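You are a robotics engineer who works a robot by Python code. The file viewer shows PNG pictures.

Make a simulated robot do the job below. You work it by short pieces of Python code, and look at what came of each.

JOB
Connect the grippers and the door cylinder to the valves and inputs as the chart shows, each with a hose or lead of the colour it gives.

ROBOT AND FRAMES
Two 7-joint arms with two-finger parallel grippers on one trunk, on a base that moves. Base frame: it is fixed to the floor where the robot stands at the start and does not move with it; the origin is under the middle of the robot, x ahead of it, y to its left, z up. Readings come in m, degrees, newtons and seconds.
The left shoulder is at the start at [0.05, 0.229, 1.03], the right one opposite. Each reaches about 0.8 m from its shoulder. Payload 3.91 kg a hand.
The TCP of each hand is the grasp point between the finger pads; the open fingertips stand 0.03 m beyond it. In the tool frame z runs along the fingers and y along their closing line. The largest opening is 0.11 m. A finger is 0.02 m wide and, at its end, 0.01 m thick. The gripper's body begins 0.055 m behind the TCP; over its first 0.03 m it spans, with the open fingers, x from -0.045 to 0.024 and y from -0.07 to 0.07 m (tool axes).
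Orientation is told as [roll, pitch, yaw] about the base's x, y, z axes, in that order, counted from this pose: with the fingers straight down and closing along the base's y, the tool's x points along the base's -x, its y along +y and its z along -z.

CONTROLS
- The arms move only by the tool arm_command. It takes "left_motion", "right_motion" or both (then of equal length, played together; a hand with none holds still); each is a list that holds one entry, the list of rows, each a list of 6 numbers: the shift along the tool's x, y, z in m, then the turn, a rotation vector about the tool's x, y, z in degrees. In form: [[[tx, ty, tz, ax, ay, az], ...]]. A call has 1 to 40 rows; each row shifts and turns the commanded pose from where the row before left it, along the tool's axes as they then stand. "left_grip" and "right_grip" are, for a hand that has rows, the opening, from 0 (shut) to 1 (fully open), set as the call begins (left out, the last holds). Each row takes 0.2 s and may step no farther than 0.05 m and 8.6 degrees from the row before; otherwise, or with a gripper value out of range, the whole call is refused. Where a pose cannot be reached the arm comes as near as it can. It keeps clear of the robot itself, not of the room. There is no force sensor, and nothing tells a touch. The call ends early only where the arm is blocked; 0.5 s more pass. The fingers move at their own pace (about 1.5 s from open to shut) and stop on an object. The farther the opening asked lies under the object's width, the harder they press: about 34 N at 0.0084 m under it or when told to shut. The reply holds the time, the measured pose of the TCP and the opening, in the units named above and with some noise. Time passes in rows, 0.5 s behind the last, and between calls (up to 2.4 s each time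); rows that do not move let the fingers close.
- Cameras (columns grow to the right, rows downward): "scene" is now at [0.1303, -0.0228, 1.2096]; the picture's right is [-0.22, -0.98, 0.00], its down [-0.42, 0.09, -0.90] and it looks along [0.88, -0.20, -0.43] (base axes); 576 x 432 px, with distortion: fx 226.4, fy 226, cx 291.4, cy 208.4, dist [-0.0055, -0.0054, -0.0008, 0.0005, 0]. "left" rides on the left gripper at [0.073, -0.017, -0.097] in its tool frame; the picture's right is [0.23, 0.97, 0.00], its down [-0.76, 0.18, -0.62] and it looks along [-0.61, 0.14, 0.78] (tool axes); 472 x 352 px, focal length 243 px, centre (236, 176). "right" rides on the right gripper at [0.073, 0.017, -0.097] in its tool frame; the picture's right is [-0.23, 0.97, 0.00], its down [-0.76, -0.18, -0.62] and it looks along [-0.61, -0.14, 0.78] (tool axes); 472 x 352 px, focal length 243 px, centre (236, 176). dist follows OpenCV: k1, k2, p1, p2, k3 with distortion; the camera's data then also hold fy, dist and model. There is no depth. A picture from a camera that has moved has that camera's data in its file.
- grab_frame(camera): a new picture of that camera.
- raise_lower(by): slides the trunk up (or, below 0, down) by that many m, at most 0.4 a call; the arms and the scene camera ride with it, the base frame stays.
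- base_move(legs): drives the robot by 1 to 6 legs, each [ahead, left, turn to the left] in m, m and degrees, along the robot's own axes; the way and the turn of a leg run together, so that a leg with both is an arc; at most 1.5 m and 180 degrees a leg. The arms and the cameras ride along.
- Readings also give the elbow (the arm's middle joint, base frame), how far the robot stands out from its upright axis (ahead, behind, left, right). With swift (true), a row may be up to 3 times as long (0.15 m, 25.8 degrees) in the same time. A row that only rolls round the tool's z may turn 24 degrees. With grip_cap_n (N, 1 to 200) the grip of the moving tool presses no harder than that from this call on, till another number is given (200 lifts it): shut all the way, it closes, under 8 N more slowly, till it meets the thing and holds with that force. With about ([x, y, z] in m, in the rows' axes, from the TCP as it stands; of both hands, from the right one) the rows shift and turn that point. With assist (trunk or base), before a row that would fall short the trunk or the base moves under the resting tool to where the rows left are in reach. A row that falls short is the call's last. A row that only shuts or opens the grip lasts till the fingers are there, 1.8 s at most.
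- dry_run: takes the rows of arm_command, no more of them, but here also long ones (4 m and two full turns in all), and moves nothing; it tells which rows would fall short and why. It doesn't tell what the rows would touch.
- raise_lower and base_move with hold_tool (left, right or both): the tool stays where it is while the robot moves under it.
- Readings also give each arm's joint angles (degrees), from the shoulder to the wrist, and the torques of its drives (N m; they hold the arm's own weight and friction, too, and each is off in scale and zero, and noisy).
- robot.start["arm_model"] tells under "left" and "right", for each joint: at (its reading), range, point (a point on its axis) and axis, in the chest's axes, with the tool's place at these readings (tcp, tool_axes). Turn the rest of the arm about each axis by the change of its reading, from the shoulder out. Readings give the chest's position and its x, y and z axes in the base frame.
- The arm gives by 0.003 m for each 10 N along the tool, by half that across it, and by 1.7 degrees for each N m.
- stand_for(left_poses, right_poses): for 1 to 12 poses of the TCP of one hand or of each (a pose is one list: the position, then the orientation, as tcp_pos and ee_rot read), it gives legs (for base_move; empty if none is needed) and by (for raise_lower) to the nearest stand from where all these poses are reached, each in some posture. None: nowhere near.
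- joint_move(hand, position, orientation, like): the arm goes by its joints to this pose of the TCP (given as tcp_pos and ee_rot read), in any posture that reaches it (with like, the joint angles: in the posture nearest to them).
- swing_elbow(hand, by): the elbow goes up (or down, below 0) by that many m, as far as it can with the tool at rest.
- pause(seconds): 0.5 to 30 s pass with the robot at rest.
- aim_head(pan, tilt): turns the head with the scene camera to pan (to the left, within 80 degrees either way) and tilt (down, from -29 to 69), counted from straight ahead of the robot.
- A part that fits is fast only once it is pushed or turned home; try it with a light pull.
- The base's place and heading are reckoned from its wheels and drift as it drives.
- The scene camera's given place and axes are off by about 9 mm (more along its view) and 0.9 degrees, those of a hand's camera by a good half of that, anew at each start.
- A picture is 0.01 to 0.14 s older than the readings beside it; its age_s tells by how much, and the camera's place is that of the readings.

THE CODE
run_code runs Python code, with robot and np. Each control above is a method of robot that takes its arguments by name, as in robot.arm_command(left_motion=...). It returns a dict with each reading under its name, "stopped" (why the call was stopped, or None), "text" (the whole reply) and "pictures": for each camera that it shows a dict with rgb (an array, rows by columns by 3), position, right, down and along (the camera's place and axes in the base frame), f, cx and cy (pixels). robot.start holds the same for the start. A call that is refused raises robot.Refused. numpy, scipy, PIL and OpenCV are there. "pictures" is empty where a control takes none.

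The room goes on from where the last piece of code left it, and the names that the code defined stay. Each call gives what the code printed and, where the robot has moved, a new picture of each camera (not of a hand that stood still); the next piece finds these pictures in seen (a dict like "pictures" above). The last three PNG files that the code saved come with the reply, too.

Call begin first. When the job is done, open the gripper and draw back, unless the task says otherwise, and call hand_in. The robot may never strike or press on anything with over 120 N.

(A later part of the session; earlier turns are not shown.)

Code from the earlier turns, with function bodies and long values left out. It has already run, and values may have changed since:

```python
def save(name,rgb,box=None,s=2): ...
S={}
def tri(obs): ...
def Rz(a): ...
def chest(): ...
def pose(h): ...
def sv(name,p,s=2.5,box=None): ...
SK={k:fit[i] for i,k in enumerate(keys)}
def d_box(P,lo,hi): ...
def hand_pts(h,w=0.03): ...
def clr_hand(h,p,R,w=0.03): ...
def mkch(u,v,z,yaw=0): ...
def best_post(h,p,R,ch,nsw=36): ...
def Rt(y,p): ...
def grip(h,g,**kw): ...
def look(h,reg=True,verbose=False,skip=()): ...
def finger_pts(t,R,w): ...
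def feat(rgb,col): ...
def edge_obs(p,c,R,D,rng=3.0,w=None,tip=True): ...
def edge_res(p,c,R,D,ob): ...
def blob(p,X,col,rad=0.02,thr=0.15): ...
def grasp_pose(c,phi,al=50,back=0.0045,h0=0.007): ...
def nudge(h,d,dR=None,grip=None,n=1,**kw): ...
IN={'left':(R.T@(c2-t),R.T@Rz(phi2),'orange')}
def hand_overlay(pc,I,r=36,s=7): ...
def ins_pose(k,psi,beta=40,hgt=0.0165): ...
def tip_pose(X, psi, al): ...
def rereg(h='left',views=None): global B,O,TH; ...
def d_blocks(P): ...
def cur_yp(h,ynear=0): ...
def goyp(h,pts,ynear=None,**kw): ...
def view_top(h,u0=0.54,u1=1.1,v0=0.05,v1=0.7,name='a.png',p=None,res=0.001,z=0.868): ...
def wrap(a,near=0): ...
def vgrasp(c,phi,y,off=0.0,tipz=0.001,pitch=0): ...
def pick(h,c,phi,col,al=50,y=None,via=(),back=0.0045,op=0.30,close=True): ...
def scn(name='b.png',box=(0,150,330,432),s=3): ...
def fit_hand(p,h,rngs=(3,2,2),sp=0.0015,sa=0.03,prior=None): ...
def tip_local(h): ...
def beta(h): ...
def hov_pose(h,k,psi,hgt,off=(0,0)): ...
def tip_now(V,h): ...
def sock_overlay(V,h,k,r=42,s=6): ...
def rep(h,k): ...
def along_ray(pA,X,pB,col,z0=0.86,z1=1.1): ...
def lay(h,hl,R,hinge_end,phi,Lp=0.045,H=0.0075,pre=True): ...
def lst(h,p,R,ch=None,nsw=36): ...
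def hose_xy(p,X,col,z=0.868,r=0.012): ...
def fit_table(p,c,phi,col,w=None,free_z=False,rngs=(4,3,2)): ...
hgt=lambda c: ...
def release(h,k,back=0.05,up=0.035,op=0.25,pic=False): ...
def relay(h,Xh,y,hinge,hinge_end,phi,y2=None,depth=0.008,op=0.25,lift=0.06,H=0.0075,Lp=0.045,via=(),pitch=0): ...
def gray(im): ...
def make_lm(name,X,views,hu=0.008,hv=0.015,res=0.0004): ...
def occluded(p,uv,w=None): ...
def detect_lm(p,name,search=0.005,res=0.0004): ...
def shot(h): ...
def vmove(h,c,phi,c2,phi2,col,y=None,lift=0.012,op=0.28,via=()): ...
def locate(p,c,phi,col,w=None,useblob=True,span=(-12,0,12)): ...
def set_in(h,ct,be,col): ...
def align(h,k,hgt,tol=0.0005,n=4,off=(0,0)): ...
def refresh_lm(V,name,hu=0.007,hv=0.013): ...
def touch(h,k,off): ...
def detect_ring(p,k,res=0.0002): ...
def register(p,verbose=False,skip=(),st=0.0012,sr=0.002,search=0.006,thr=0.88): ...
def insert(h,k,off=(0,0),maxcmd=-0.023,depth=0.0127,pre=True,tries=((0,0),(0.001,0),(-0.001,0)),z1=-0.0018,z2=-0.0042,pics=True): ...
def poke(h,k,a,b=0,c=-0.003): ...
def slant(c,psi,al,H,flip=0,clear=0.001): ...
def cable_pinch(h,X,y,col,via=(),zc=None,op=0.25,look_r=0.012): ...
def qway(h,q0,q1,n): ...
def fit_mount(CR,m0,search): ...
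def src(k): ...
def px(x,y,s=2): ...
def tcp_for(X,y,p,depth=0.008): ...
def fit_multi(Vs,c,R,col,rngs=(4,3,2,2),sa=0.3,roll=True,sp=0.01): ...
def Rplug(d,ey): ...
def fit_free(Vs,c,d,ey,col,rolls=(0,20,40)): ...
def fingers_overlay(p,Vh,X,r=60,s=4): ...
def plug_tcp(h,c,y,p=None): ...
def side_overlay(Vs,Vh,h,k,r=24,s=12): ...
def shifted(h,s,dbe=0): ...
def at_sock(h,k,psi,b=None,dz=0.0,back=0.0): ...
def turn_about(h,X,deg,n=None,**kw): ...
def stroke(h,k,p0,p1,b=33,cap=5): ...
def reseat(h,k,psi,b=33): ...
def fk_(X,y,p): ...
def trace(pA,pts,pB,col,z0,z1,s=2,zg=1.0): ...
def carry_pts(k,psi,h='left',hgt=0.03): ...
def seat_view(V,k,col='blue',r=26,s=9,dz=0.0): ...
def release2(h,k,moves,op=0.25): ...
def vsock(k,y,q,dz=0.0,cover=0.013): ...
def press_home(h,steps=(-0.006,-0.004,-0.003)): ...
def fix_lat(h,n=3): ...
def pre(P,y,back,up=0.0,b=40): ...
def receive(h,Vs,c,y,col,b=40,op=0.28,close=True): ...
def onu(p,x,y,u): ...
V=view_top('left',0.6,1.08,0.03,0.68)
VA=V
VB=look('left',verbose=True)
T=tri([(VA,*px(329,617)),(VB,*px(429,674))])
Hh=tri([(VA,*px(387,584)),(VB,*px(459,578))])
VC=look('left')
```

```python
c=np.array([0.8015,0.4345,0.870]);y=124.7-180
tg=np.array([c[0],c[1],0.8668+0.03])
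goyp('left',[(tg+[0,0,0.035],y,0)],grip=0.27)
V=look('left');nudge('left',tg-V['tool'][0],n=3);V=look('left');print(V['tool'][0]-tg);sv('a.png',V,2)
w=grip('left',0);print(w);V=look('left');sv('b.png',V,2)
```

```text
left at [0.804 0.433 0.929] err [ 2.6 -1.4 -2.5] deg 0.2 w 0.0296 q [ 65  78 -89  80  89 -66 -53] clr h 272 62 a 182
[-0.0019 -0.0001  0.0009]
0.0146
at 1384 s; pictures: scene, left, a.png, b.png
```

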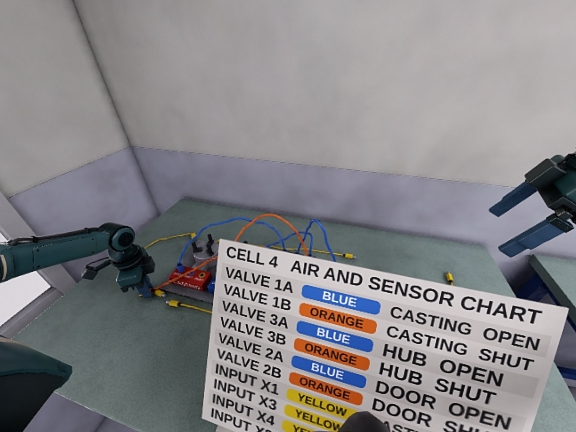

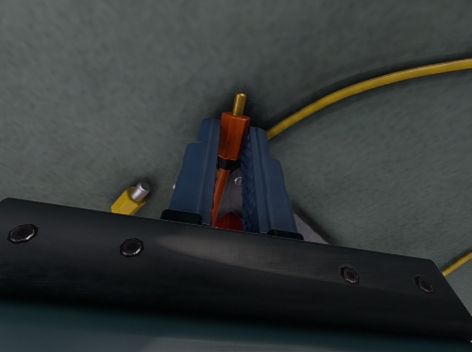

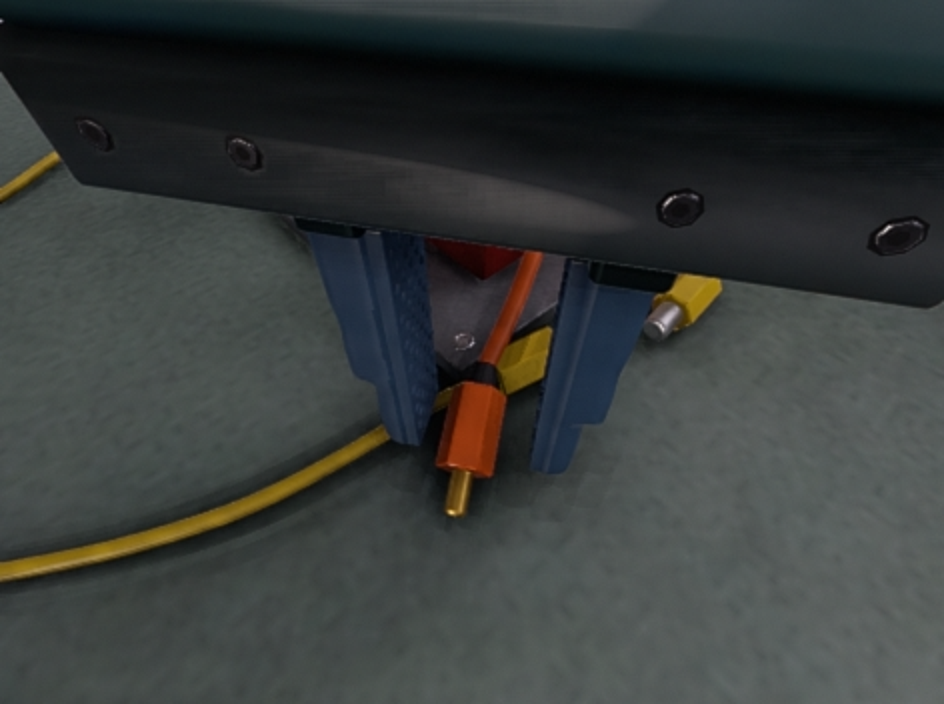

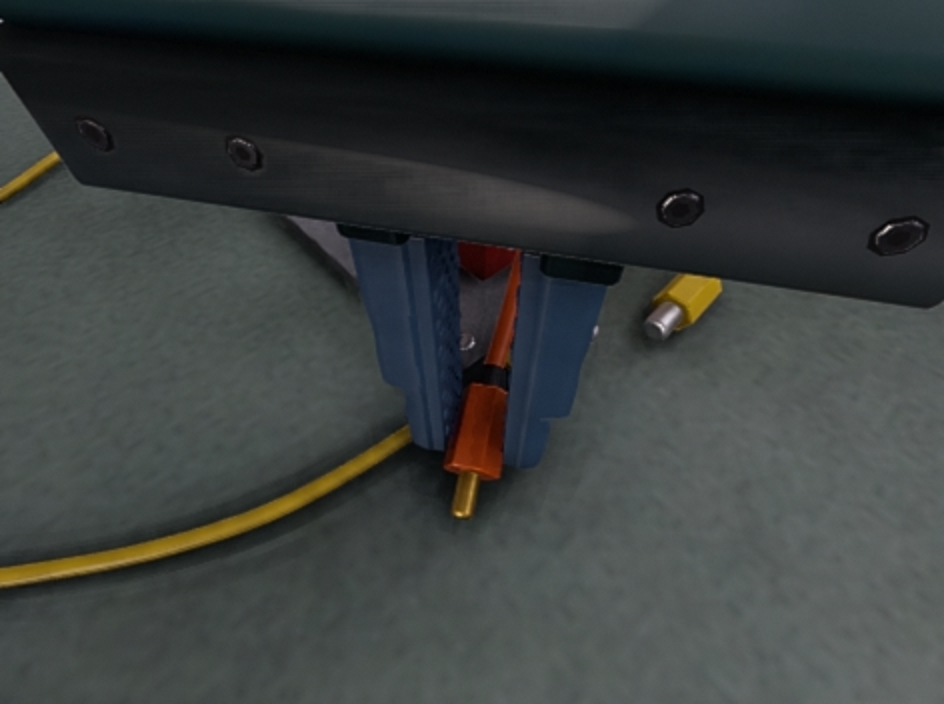

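```python
p,R=pose('left')
X2=np.array([0.728,0.366,0.8683]);t2=tcp_for(X2,-93,10,0.003)
goyp('left',[(p+[0,0,0.03],y,0),([0.76,0.405,0.93],-75,5),(t2+[0,0,0.015],-93,10)],step=0.012,ang=5)
V=look('left');nudge('left',t2-V['tool'][0],n=3);grip('left',0.3)
goyp('left',[(t2+[0,0,0.06],-93,10)],step=0.02)
V=look('left');sv('b.png',V,2);c,phi,ql=locate(V,[0.728,0.366,0.8671],87,'orange',S['left_gripper_width']);print(c,phi,ql)
```

```text
left at [0.73  0.36  0.909] err [ 2.3 -1.5 -0.6] deg 0.6 w 0.0146 q [ 59  85 -92 109  66 -65 -60] clr h 196 40 a 180
left at [0.728 0.362 0.954] err [ 0.1  0.9 -0.6] deg 0.3 w 0.0327 q [ 61  89 -87 114  69 -71 -62] clr h 193 56 a 196
[0.7251 0.3723 0.8671] 140.68621230854234 (98, 0.16)
at 1391 s; pictures: scene, left, b.png
```

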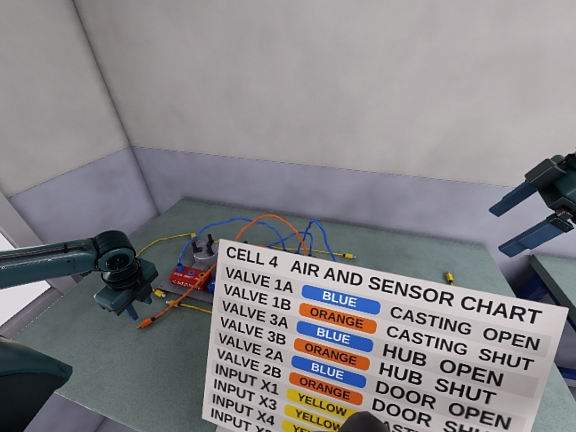

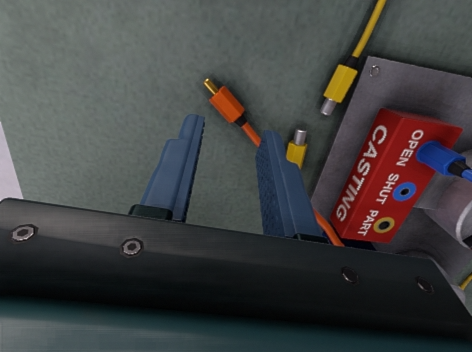

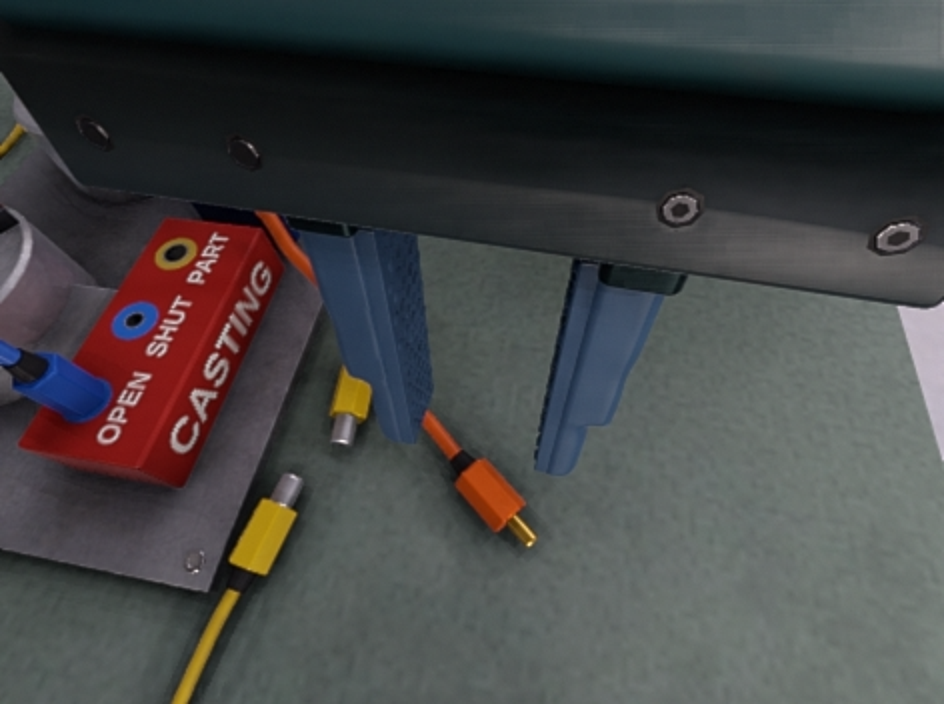

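```python
for al in (50,45,40):
    gp,gR=grasp_pose(c,phi,al);b=best_post('left',gp,gR,chest());print(al,gp,np.round(clr_hand('left',gp,gR),3),None if b is None else (np.round(b[1:4],3),np.round(b[4])))
    H=hand_pts('left',0.03);P=gp+H[:,:3]@gR.T;print(np.round(P[[0,1,12,13,31,32,33]],3).tolist())
VB2=V
goyp('left',[([0.76,0.36,1.06],-30,0)],grip=0.6)
VA2=look('left');sv('b.png',VA2,2)
```

```text
50 [0.7404 0.3597 0.887 ] [ 0.218 -0.003] (array([ 0.059,  0.162, 20.209]), array([  78.,   49., -125.,   77.,   84.,  -95.,   -7.]))
[[0.757, 0.266, 0.899], [0.767, 0.258, 0.91], [0.835, 0.362, 0.899], [0.845, 0.354, 0.91], [0.817, 0.297, 0.971], [0.835, 0.282, 0.99], [0.853, 0.268, 1.009]]
45 [0.7395 0.3605 0.8884] [0.215 0.003] (array([ 0.072,  0.168, 19.94 ]), array([  81.,   52., -127.,   81.,   85.,  -90.,   -7.]))
[[0.755, 0.268, 0.907], [0.764, 0.26, 0.919], [0.833, 0.364, 0.907], [0.843, 0.356, 0.919], [0.811, 0.302, 0.98], [0.827, 0.289, 1.002], [0.843, 0.275, 1.023]]
40 [0.7385 0.3613 0.8895] [0.213 0.01 ] (array([ 0.085,  0.179, 23.072]), array([  74.,   59., -114.,   84.,   78.,  -92.,   -8.]))
[[0.752, 0.27, 0.914], [0.761, 0.263, 0.927], [0.831, 0.366, 0.914], [0.839, 0.359, 0.927], [0.803, 0.308, 0.989], [0.818, 0.296, 1.012], [0.833, 0.284, 1.035]]
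left at [0.759 0.359 1.061] err [-0.8 -1.2  0.6] deg 0.2 w 0.0657 q [ 69  90 -74 109  88 -85 -11] clr h 193 95 a 200
at 1394 s; pictures: scene, left, b.png
```

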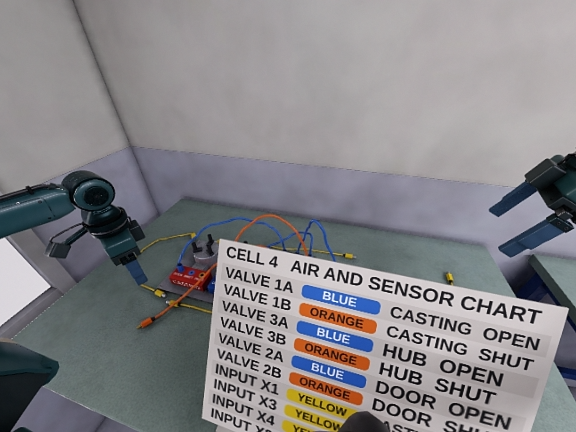

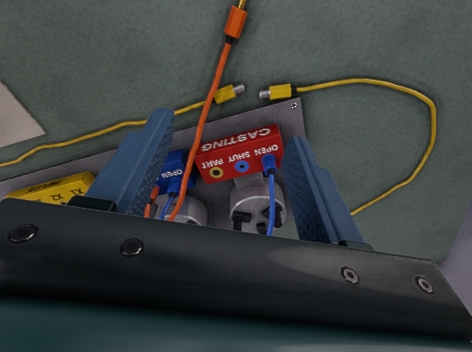

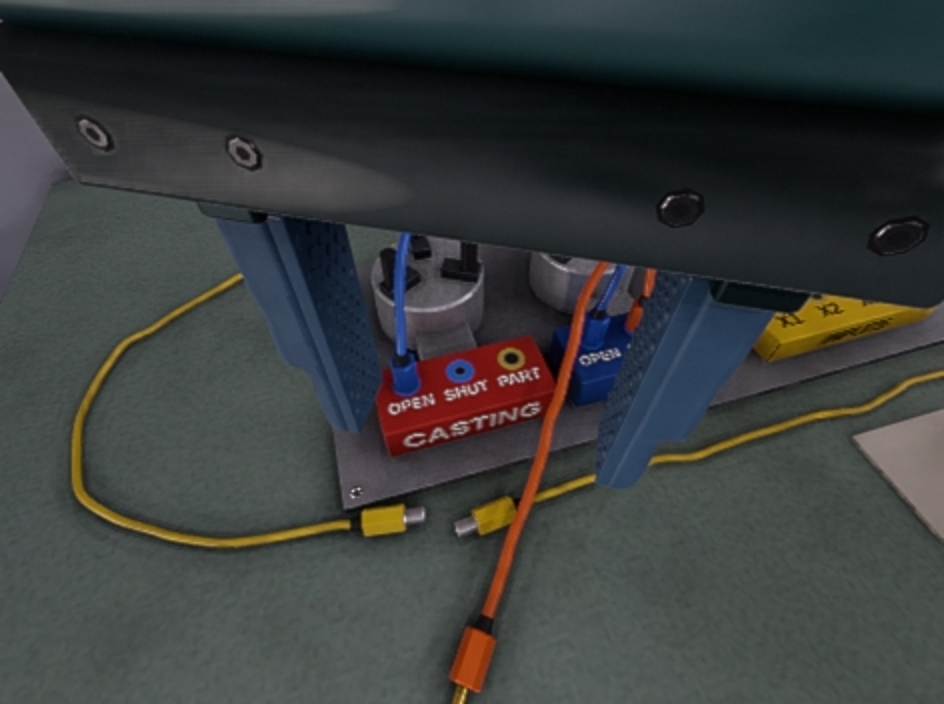

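```python
vmove('left',c,phi,[0.683,0.328,0.8671],130,'orange',y=-39,lift=0.012)
V=look('left');c,phi,ql=locate(V,[0.683,0.328,0.8671],132,'orange',S['left_gripper_width']);print(c,phi,ql);sv('b.png',V,2)
gp,gR=grasp_pose(c,phi,50);b=best_post('left',gp,gR,chest());print(gp,np.round(clr_hand('left',gp,gR),3),None if b is None else (np.round(b[1:4],3),np.round(b[4])))
y=wrap(phi+180,-40);goyp('left',[(gp+[0,0,0.035],y,50),(gp,y,50)],test=True)
```

```text
[0.7255 0.3724 0.8671] 140.99328026473427 (108, 0.19)
w 0.015
[0.6829 0.3336 0.8671] 153.1886698544741 (102, 0.14)
[0.7006 0.3247 0.887 ] [0.185 0.017] (array([ 0.07 ,  0.167, 20.692]), array([  78.,   52., -126.,   83.,   93.,  -94.,    6.]))
check: rows 10 hand-chart 153 hand-blocks 17 arm 70 self 173 ikerr 0.0 qend [  52.   56.  -86.   83.   75. -110.    4.]
every row is in reach
at 1401 s; pictures: scene, left, b.png
```

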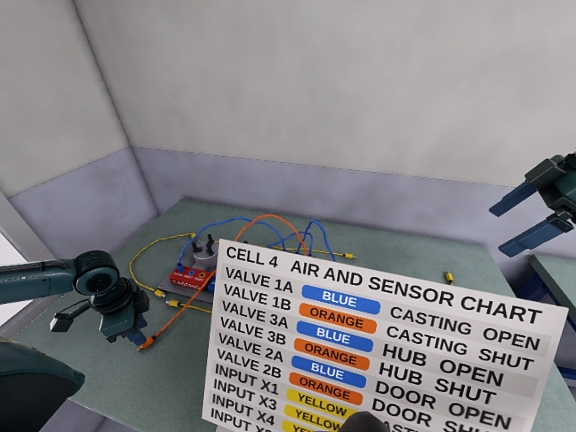

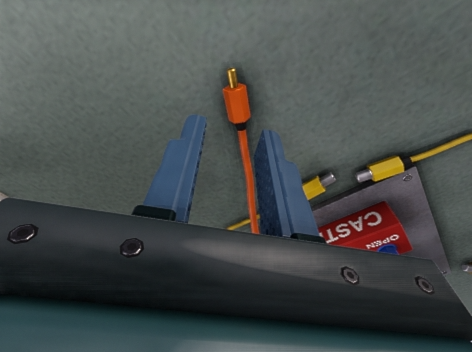

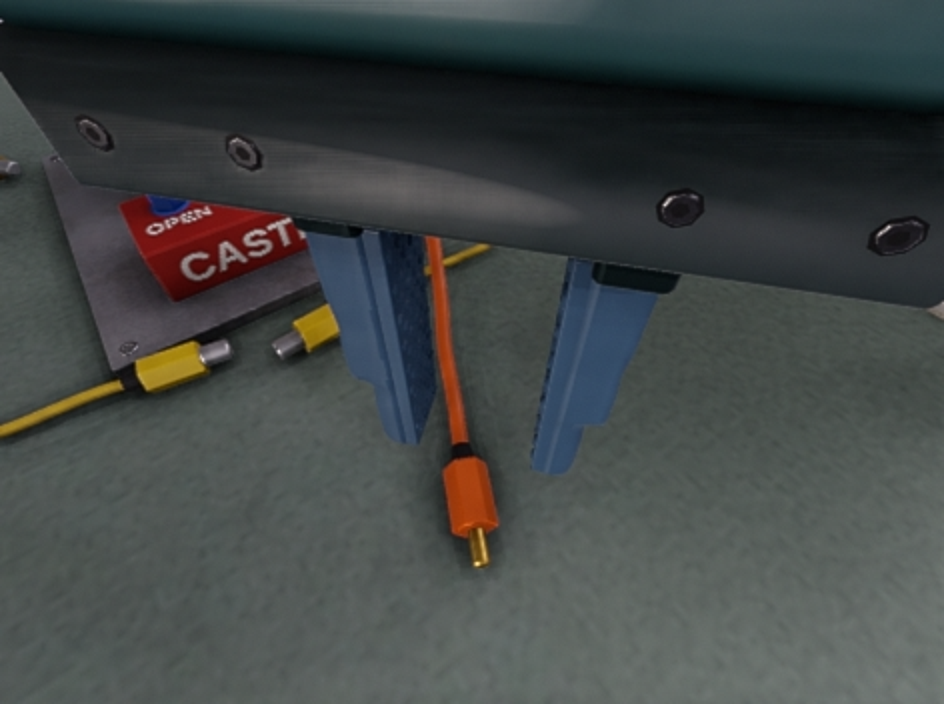

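```python
c,phi=pick('left',c,phi,'orange',y=-30)
print(beta('left'),IN['left'][0]);V=look('left');sv('b.png',V,2)
```

```text
view1 [0.6836 0.3325 0.8671] 153.6 (97, 0.14)
view2 [0.6839 0.3322 0.8671] 153.9 (114, 0.13)
view3 err mm [ 1.  -0.5 -0.4] (116, 0.17)
width 0.0146
in hand: tip shift mm [-0.4  0.3  1. ] tilt -0.4 n 42 med 0.28
39.720811872713924 [-0.0037  0.      0.0274]
at 1405 s; pictures: scene, left, a.png, b.png
```

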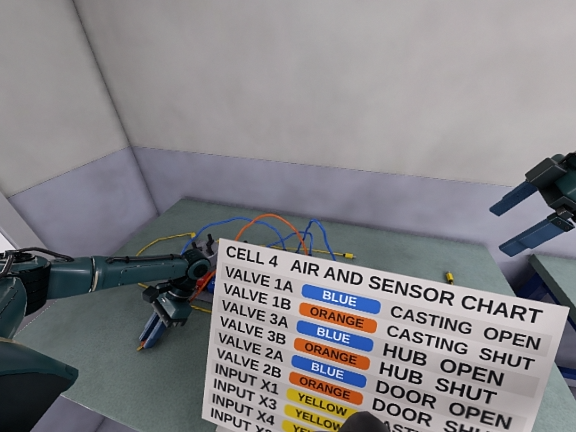

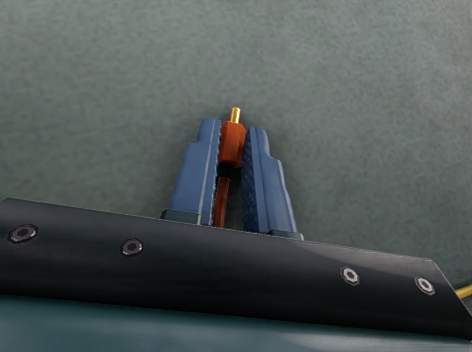

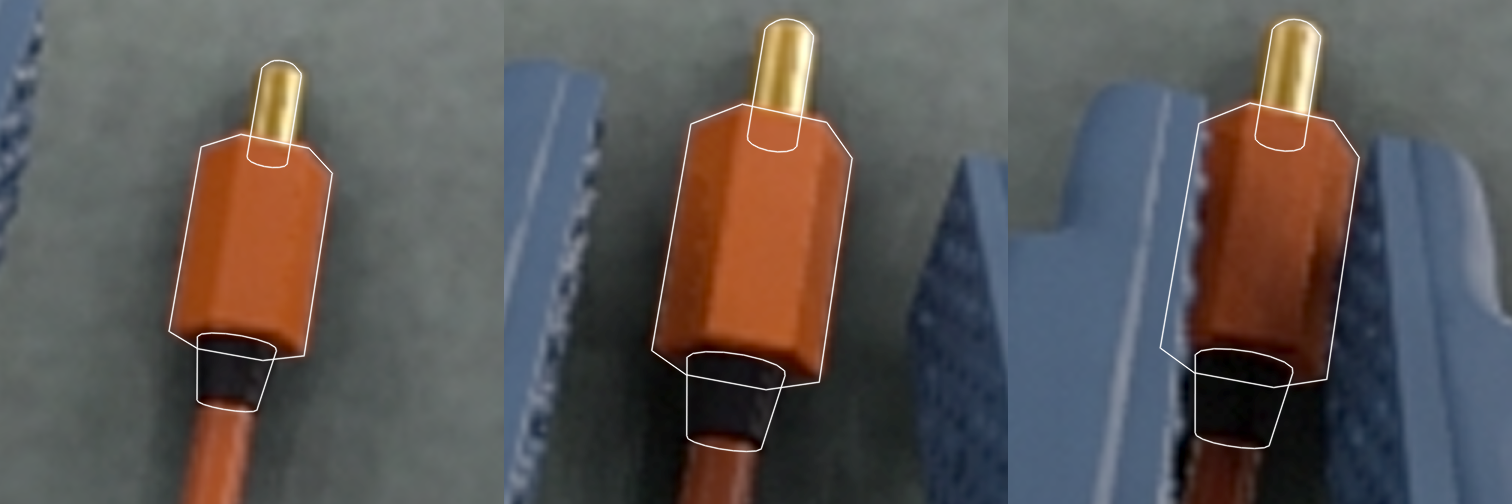

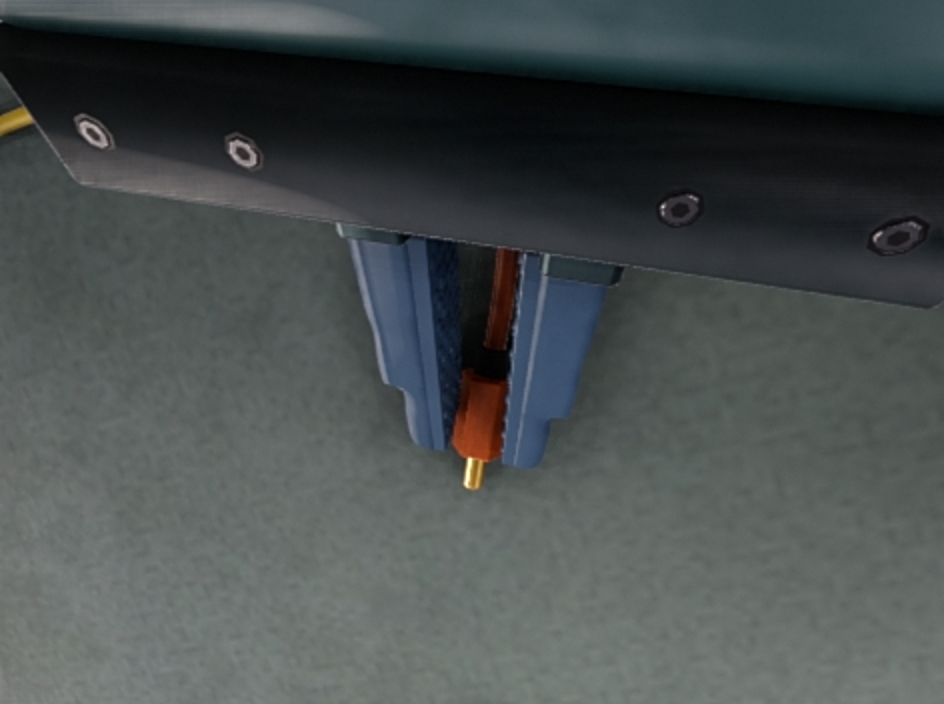

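```python
p,R=pose('left')
goyp('left',[(p+[0.005,0,0.04],-26,48),([0.73,0.32,0.99],-20,15),([0.79,0.31,1.07],-15,-20),([0.86,0.30,1.11],-10,-38)],step=0.015,ang=5)
fix_lat('left');V=look('left');sv('a.png',V,2);VR=look('right');sv('b.png',VR,4,(90,110,290,260))
```

```text
left at [0.861 0.302 1.109] err [ 0.5  1.6 -1.1] deg 0.3 w 0.0146 q [ 66  90 -70 117  75 -51  22] clr h 154 39 a 87
in hand: tip shift mm [-0.3 -0.3  1. ] tilt 1.2 n 44 med 0.16
in hand: tip shift mm [-0.3 -0.3  1. ] tilt 1.1 n 44 med 0.15
in hand: tip shift mm [-0.2 -0.3  0.8] tilt 1.5 n 44 med 0.14
lat [-0.3  -0.29 -0.31]
at 1411 s; pictures: scene, left, a.png, b.png
```

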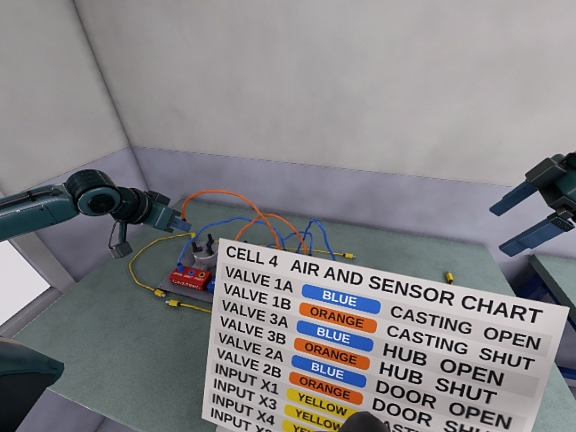

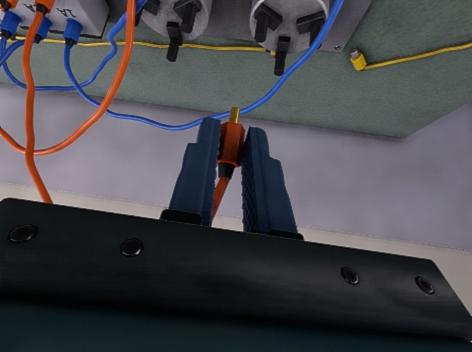

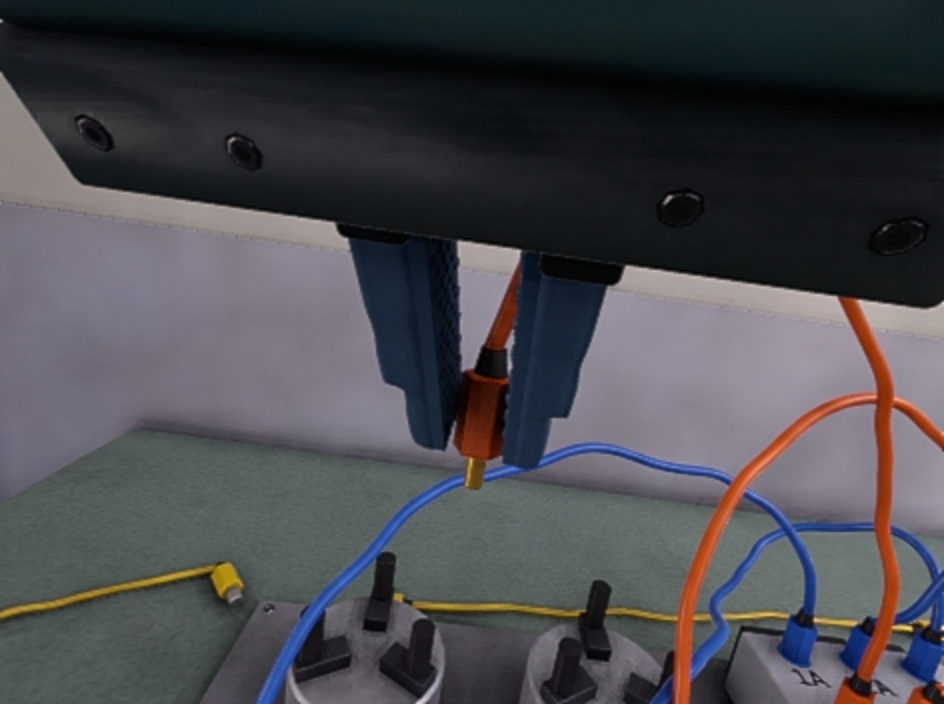

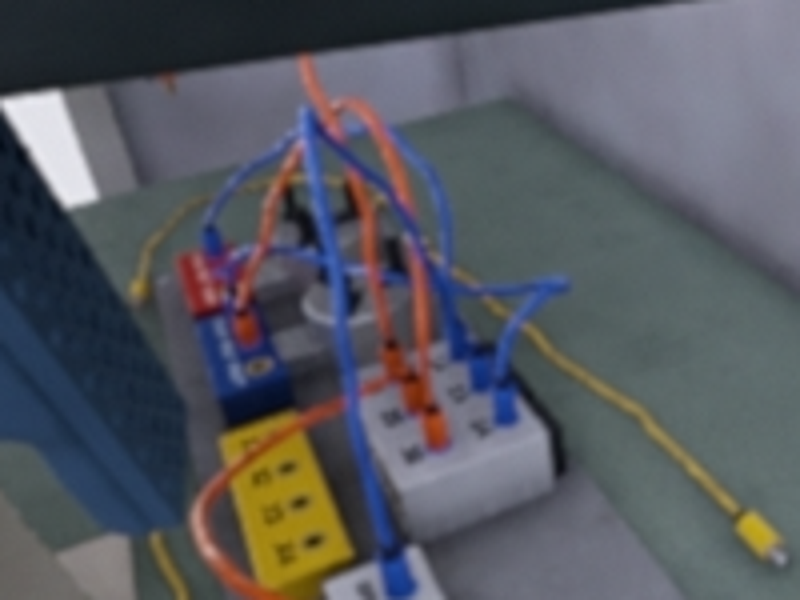

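```python
t,_,b=carry_pts('C_SHUT',0,hgt=0.02)
goyp('left',[([0.90,0.31,1.09],-5,b),([0.875,0.325,1.03],0,b),(t,0,b)],step=0.012)
V=look('left',verbose=True);sv('b.png',V,2)
insert('left','C_SHUT',tries=((0,0),(-0.001,0),(0.001,0)))
```

```text
left at [0.858 0.334 0.961] err [ 0.4 -1.5 -0.3] deg 0.2 w 0.0146 q [ 50  84 -80 108  42 -31  51] clr h 166 52 a 191
reg C_SHUT:0.26 C_PART:0.11 LC_OPEN:0.31 LC_SHUT:0.18 LC_PART:0.25 dt mm [-0.2  0.3 -0.4] dr [-0.01  0.04  0.04]
 al 5 [ 0.7  0.6 -3.9]; al 5 [-1.1 -0.3 -0.7];
 al 5 [ -1.1  -0.3 -12.7]; al 5 [-0.6 -0.   0.5];
  cmd -4.0 tip [-0.3 -0.3 -3. ] n 4 tq 5.82
  cmd -9.0 tip [-0.3 -0.3 -6.1] n 4 tq 5.05
  cmd -17.0 tip [  0.1  -0.4 -12.7] n 2 tq 4.2
  cmd -20.0 tip [ -0.3  -0.3 -12.5] n 2 tq 1.99
  cmd -9.5 tip [ -0.2  -0.3 -12.6] n 2 tq 9.48
C_SHUT ('orange', -12.5, -12.6)
at 1420 s; pictures: scene, left, b.png, a.png
```

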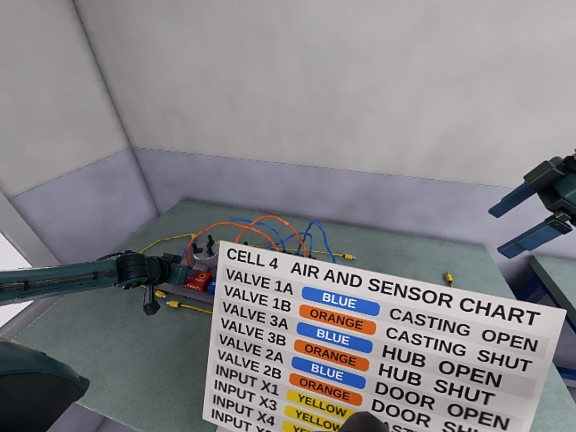

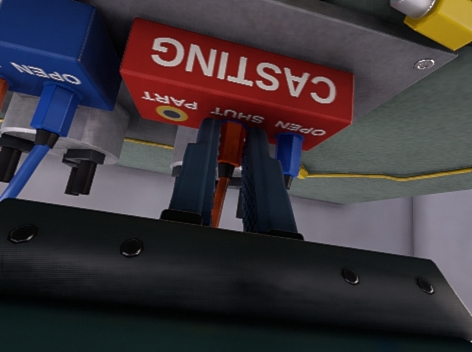

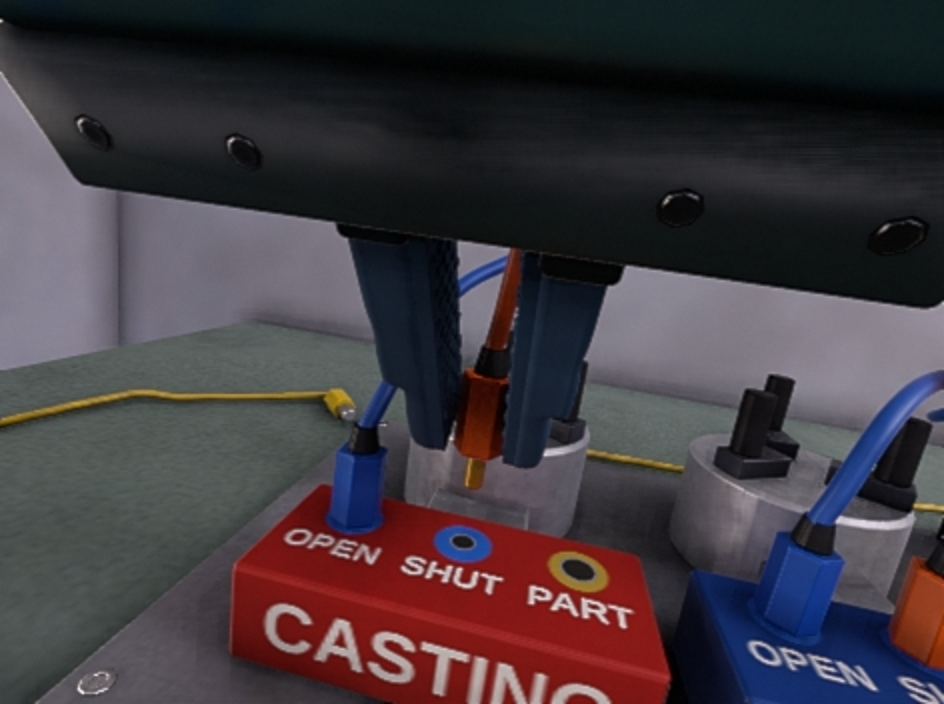

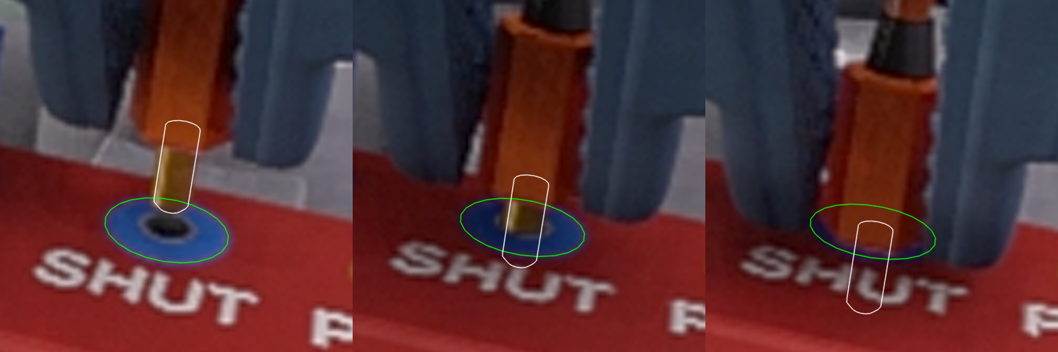

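```python
V=release2('left','C_SHUT',[(0.03,0,0.006,0,0),(0.085,0,0.025,0,4)],op=0.27)
save('a.png',np.hstack([seat_view(V,k,'orange',r=34,s=6) for k in('C_OPEN','C_SHUT')]),None,1);VA=V
goyp('left',[([0.76,0.30,1.10],-15,-22)],grip=1.0)
V=look('left');sv('b.png',V,2);VR=look('right');sv('c.png',VR,4,(90,110,290,260))
```

```text
left: hand-chart 180 hand-blocks 77 arm 199 self 212 el [0.44 0.44 1.29] | right: hand-chart 93 hand-blocks 300 arm 163 self 175 el [ 0.63 -0.58  1.32] | 
left at [0.758 0.303 1.1  ] err [-2.5  3.2  0.3] deg 0.4 w 0.1103 q [ 47 104 -52 127  91 -59  12] clr h 139 95 a 195
at 1425 s; pictures: scene, left, a.png, b.png, c.png
```

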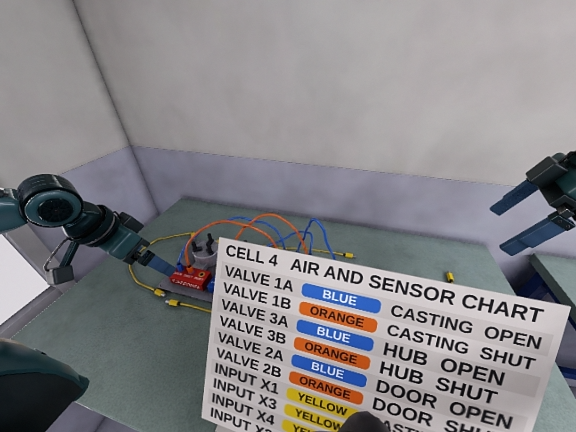

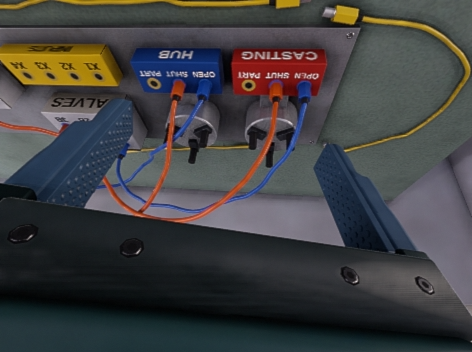

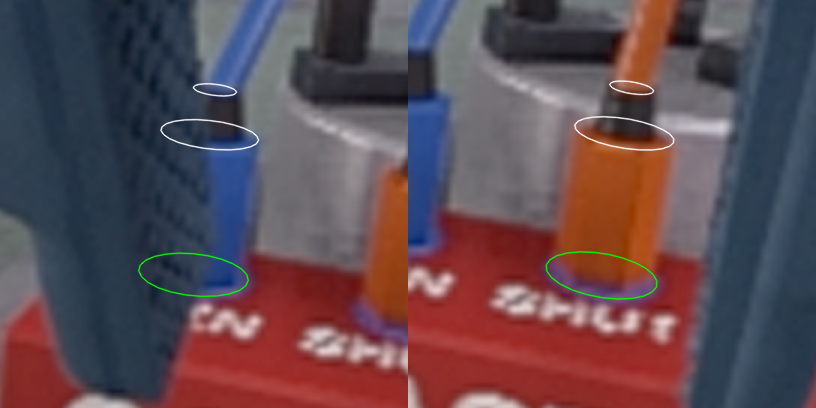

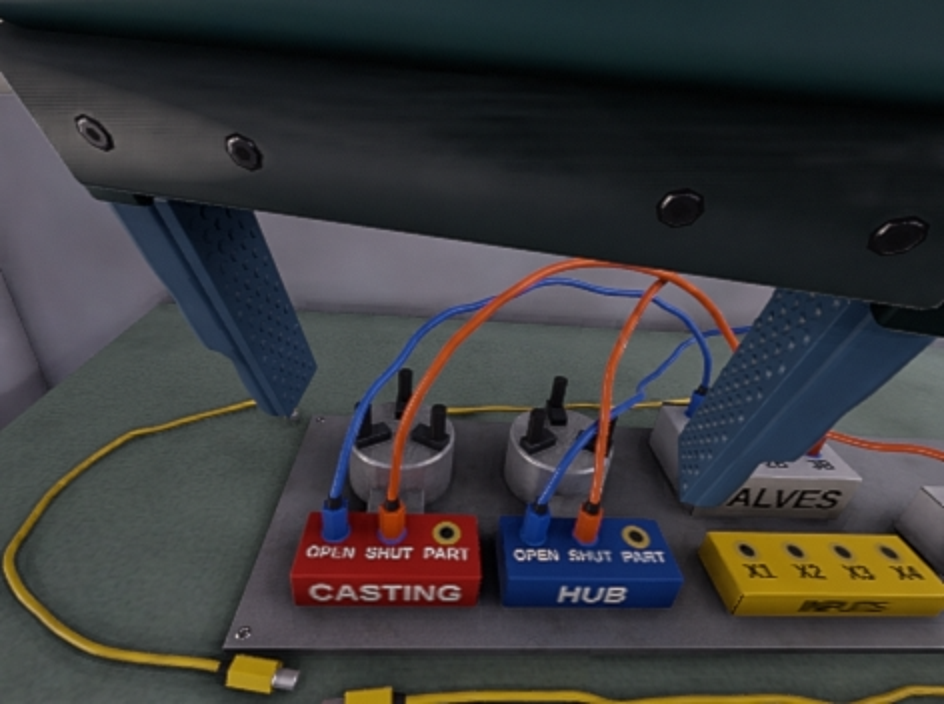

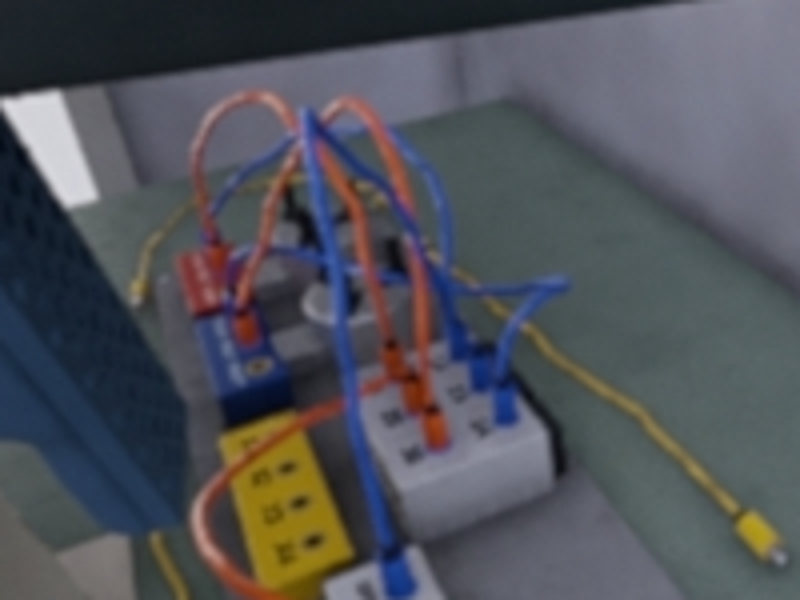

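```python
goyp('right',[([0.90,-0.36,1.10],70,-25)],grip=1.0)
V1=look('right',verbose=True);sv('a.png',V1,2)
goyp('right',[([0.99,-0.30,1.10],115,-25)],grip=1.0)
V2=look('right',verbose=True);sv('b.png',V2,2)
```

```text
right at [ 0.899 -0.362  1.098] err [-0.8 -1.8 -1.7] deg 0.4 w 0.1098 q [ 92  62 -93  97 105 -69 -38] clr h 91 182 a 135
reg X1:0.13 X3:0.14 X4:0.13 D_HOME:0.14 D_END:0.07 L3B:0.29 LD_OPEN:0.15 LD_HOME:0.19 LD_END:0.03 LD_SHUT:0.27 dt mm [ 1.9 -0.6  0.6] dr [ 0.01 -0.03 -0.02]
right at [ 0.99  -0.3    1.103] err [-0.   0.2  2.6] deg 0.3 w 0.1098 q [ 89  28 -88  47 114 -93 -95] clr h 102 178 a 73
reg D_HOME:0.08 D_END:0.05 LD_HOME:0.12 LD_END:0.31 dt mm [ 2.  -0.4  0.4] dr [0.03 0.01 0.02]
at 1428 s; pictures: scene, right, a.png, b.png
```

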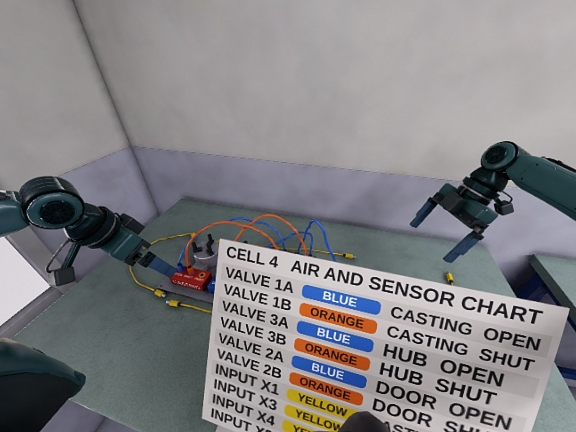

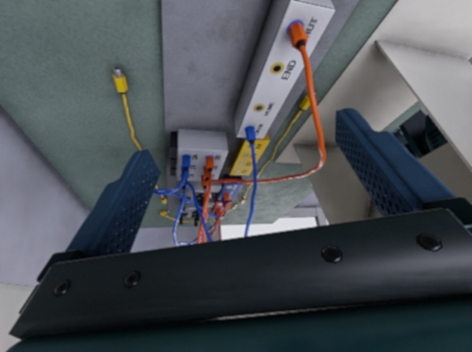

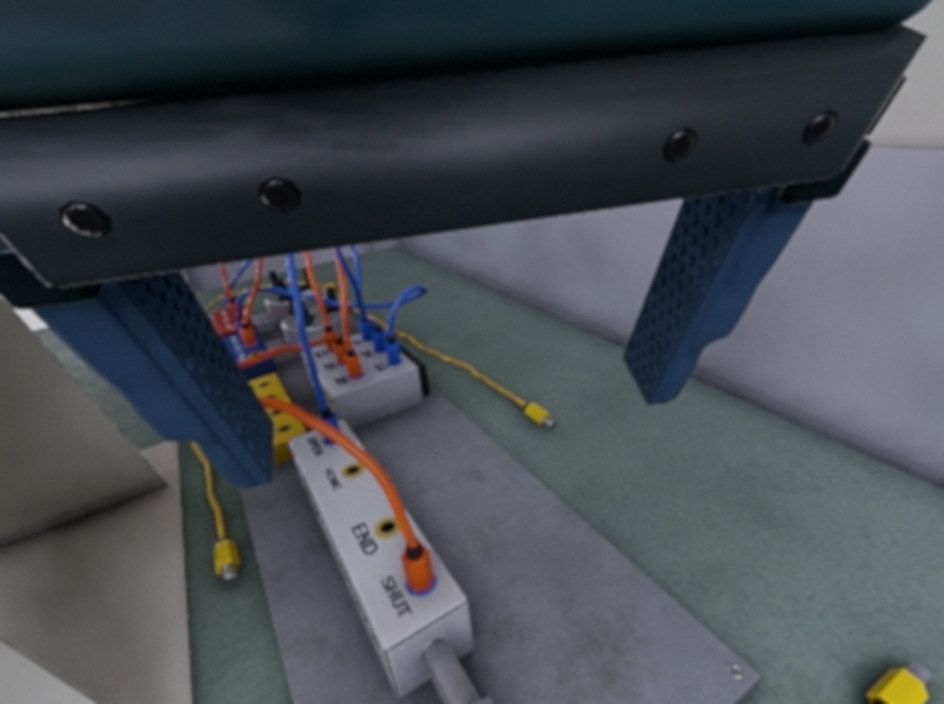

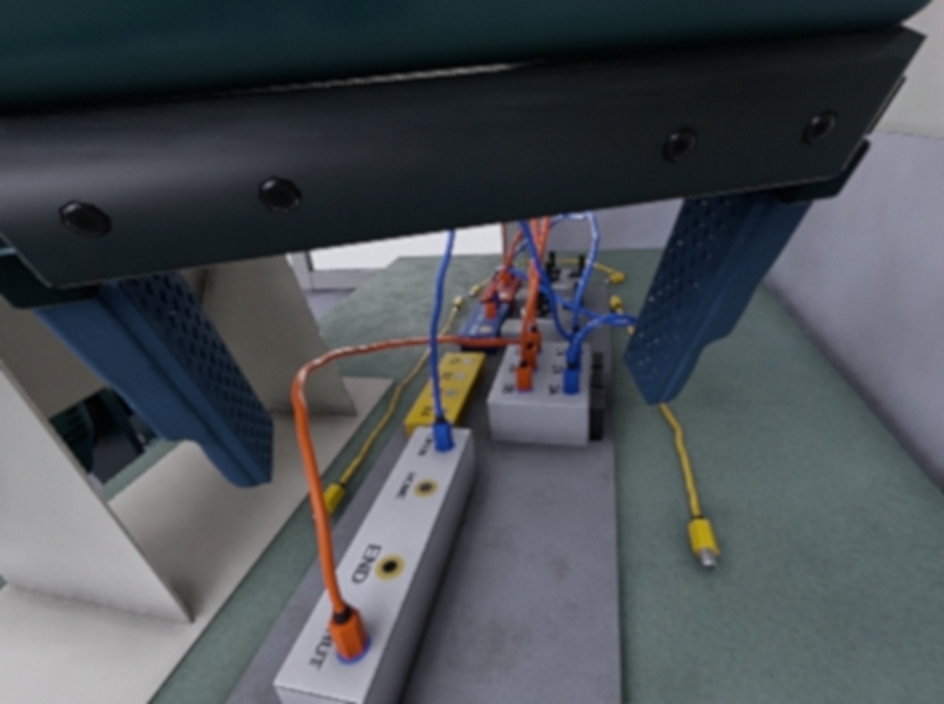

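```python
trace(V2,[(335,595),(325,540),(315,485),(303,430),(297,395),(304,370),(335,353),(380,345),(420,342),(490,342)],V1,'orange',0.93,1.04)
trace(V2,[(440,400),(433,330),(442,280),(452,235)],V1,'blue',0.93,1.12)
```

```text
(335, 595) [(array([ 0.9032, -0.2699,  0.9525]), 9)]
(325, 540) [(array([ 0.9003, -0.2617,  0.9805]), 9)]
(315, 485) [(array([ 0.891 , -0.2461,  0.9997]), 6)]
(303, 430) [(array([ 0.8746, -0.2232,  1.0152]), 12)]
(297, 395) [(array([ 0.8582, -0.1999,  1.0217]), 4)]
(304, 370) []
(335, 353) [(array([ 0.8652, -0.1634,  1.0305]), 37)]
(380, 345) [(array([ 0.8643, -0.1016,  1.006 ]), 35)]
(420, 342) [(array([ 0.8716, -0.0413,  0.9797]), 78), (array([ 0.9135, -0.1402,  1.028 ]), 3), (array([ 0.922 , -0.1602,  1.0377]), 4)]
(490, 342) [(array([0.9135, 0.0464, 0.9385]), 11), (array([ 0.9335, -0.0341,  0.9775]), 27), (array([ 0.9426, -0.0707,  0.9952]), 10)]
(440, 400) [(array([ 0.903 , -0.0934,  0.9537]), 16), (array([ 0.9409, -0.1895,  1.0165]), 17)]
(433, 330) [(array([0.8385, 0.0801, 0.9362]), 26), (array([0.8517, 0.0461, 0.9517]), 24), (array([ 0.8711, -0.0044,  0.9747]), 38), (array([ 0.9044, -0.0905,  1.014 ]), 9), (array([ 0.9322, -0.1624,  1.0467]), 8)]
(442, 280) [(array([0.8114, 0.212 , 0.9527]), 92), (array([0.8756, 0.0272, 1.014 ]), 1), (array([ 0.901 , -0.0459,  1.0382]), 8), (array([ 0.9104, -0.0731,  1.0472]), 4), (array([ 0.934 , -0.1409,  1.0697]), 2)]
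(452, 235) [(array([0.7281, 0.5487, 0.9367]), 28)]
at 1428 s; pictures: none, as the robot has not moved
```

```python
def dens(P,n=8):
    P=np.array(P,float);return np.vstack([np.linspace(P[i],P[i+1],n,endpoint=False) for i in range(len(P)-1)]+[P[-1:]])
HOS={'F':dens([(0.904,-0.27,0.92),(0.903,-0.27,0.9525),(0.900,-0.262,0.98),(0.891,-0.246,1.0),(0.8746,-0.223,1.015),(0.858,-0.20,1.02),(0.842,-0.16,1.013),(0.833,-0.11,0.995),(0.845,-0.06,0.975),(0.88,-0.02,0.96),(0.92,0.01,0.95),(0.957,0.035,0.945),(0.957,0.035,0.92)]),
'C':dens([(0.904,-0.10,0.92),(0.903,-0.097,0.955),(0.904,-0.09,1.014),(0.915,-0.07,1.08),(0.96,-0.015,1.135),(1.0,0.02,1.05),(1.001,0.035,0.92)]),
'D':dens([(0.957,-0.005,0.92),(0.957,0.0,1.0),(0.96,0.05,1.07),(0.96,0.11,1.09),(0.925,0.165,1.06),(0.89,0.195,1.0),(0.878,0.205,0.93),(0.878,0.205,0.90)]),
'E':dens([(0.957,0.075,0.92),(0.955,0.085,0.99),(0.935,0.14,1.06),(0.90,0.21,1.08),(0.88,0.29,1.04),(0.878,0.33,0.97),(0.878,0.335,0.90)]),
'B':dens([(0.878,0.241,0.90),(0.878,0.241,0.93),(0.92,0.21,0.965),(0.98,0.15,0.965)]),
'A':dens([(0.878,0.371,0.90),(0.878,0.371,0.93),(0.92,0.355,0.975),(0.96,0.33,1.0)])}
def hose_clr(h,t,R,w=0.028,keys=None):
    sy=-1 if h=='left' else 1;out={}
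    for k,P in HOS.items():
        if keys and k not in keys: continue
        Q=(P-t)@R;Qa=Q.copy();Qa[:,1]=abs(Q[:,1])
        d={'tip':d_box(Qa,[-0.01,0.007,0],[0.01,w/2+0.01,0.03]),'fin':d_box(Qa,[-0.01,0.007,-0.055],[0.01,w/2+0.018,0]),'body':d_box(Q,[-0.045,-0.07,-0.10],[0.024,0.07,-0.055]),
           'cam':np.linalg.norm(Q-[0.078,0.017*sy,-0.108],axis=1)-0.026,'wr':np.hypot(np.hypot(Q[:,0],Q[:,1]),Q[:,2]-np.clip(Q[:,2],-0.19,-0.11))-0.045}
        n=min(d,key=lambda n:d[n].min());out[k]=(int(round(1e3*(d[n].min()-0.003))),n)
    return out
def sock_pose(k,psi,b=40,hgt=-0.0115):
    R=Rt(psi,-b);c=SK[k]+[0,0,0.0237+hgt];return c-R@np.array([-0.003,0,0.028]),R
for k in('D_HOME','D_END'):
    for psi in (30,45,60,90,105,115,125,135,145):
        t,R=sock_pose(k,psi);t2,_=sock_pose(k,psi,hgt=0.015);s=''
        for ch in (chest(),mkch(0.402,-0.22,1.28,7),mkch(0.402,-0.22,1.17,7)):
            b=best_post('right',t,R,ch);s+=' | none       ' if b is None else ' | d%3.0f m%2.0f'%(b[1]*1e3,b[3])
        print(k,psi,hose_clr('right',t,R,keys='F')['F'],hose_clr('right',t2,R,keys='F')['F'],np.round(np.array(clr_hand('right',t,R))*1e3),s)
```

```text
D_HOME 30 (-25, 'body') (-14, 'body') [-18.  21.]  | d-27 m 7 | d-23 m40 | d-21 m34
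D_HOME 45 (-25, 'body') (-16, 'body') [-3. 21.]  | d -0 m40 | d -0 m44 | d -0 m34
D_HOME 60 (-27, 'wr') (-17, 'body') [30. 21.]  | d 33 m45 | d 33 m47 | d 33 m38
D_HOME 90 (-25, 'body') (-15, 'body') [68. 21.]  | d 67 m58 | d102 m52 | d104 m53
D_HOME 105 (-24, 'body') (-11, 'body') [89. 21.]  | d 59 m52 | d108 m47 | d111 m51
D_HOME 115 (-19, 'body') (-7, 'body') [97. 21.]  | d 42 m47 | d 95 m42 | d101 m47
D_HOME 125 (-7, 'body') (-2, 'body') [105.  21.]  | d 14 m39 | d 71 m37 | d 85 m42
D_HOME 135 (-1, 'body') (8, 'body') [115.  21.]  | d-19 m29 | d 38 m29 | d 64 m35
D_HOME 145 (5, 'body') (21, 'body') [126.  21.]  | d-45 m 3 | d-26 m11 | d 38 m22
D_END 30 (-8, 'body') (-6, 'fin') [ 1. 21.]  | d  4 m33 | d  4 m35 | d  4 m25
D_END 45 (-6, 'fin') (-13, 'fin') [24. 21.]  | d 41 m38 | d 41 m37 | d 41 m27
D_END 60 (-13, 'fin') (-9, 'fin') [36. 21.]  | d 74 m45 | d 76 m41 | d 76 m32
D_END 90 (-2, 'fin') (-6, 'fin') [72. 21.]  | d103 m58 | d139 m58 | d140 m48
D_END 105 (-11, 'fin') (-12, 'fin') [84. 21.]  | d 94 m51 | d147 m57 | d136 m54
D_END 115 (-12, 'fin') (-13, 'fin') [95. 21.]  | d 75 m44 | d134 m51 | d129 m47
D_END 125 (-6, 'fin') (-8, 'fin') [106.  21.]  | d 51 m33 | d115 m46 | d117 m42
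D_END 135 (-1, 'fin') (-3, 'fin') [118.  21.]  | d 21 m25 | d 88 m39 | d100 m36
D_END 145 (4, 'fin') (0, 'fin') [131.  21.]  | d-16 m19 | d 61 m27 | d 78 m30
at 1428 s; pictures: none, as the robot has not moved
```

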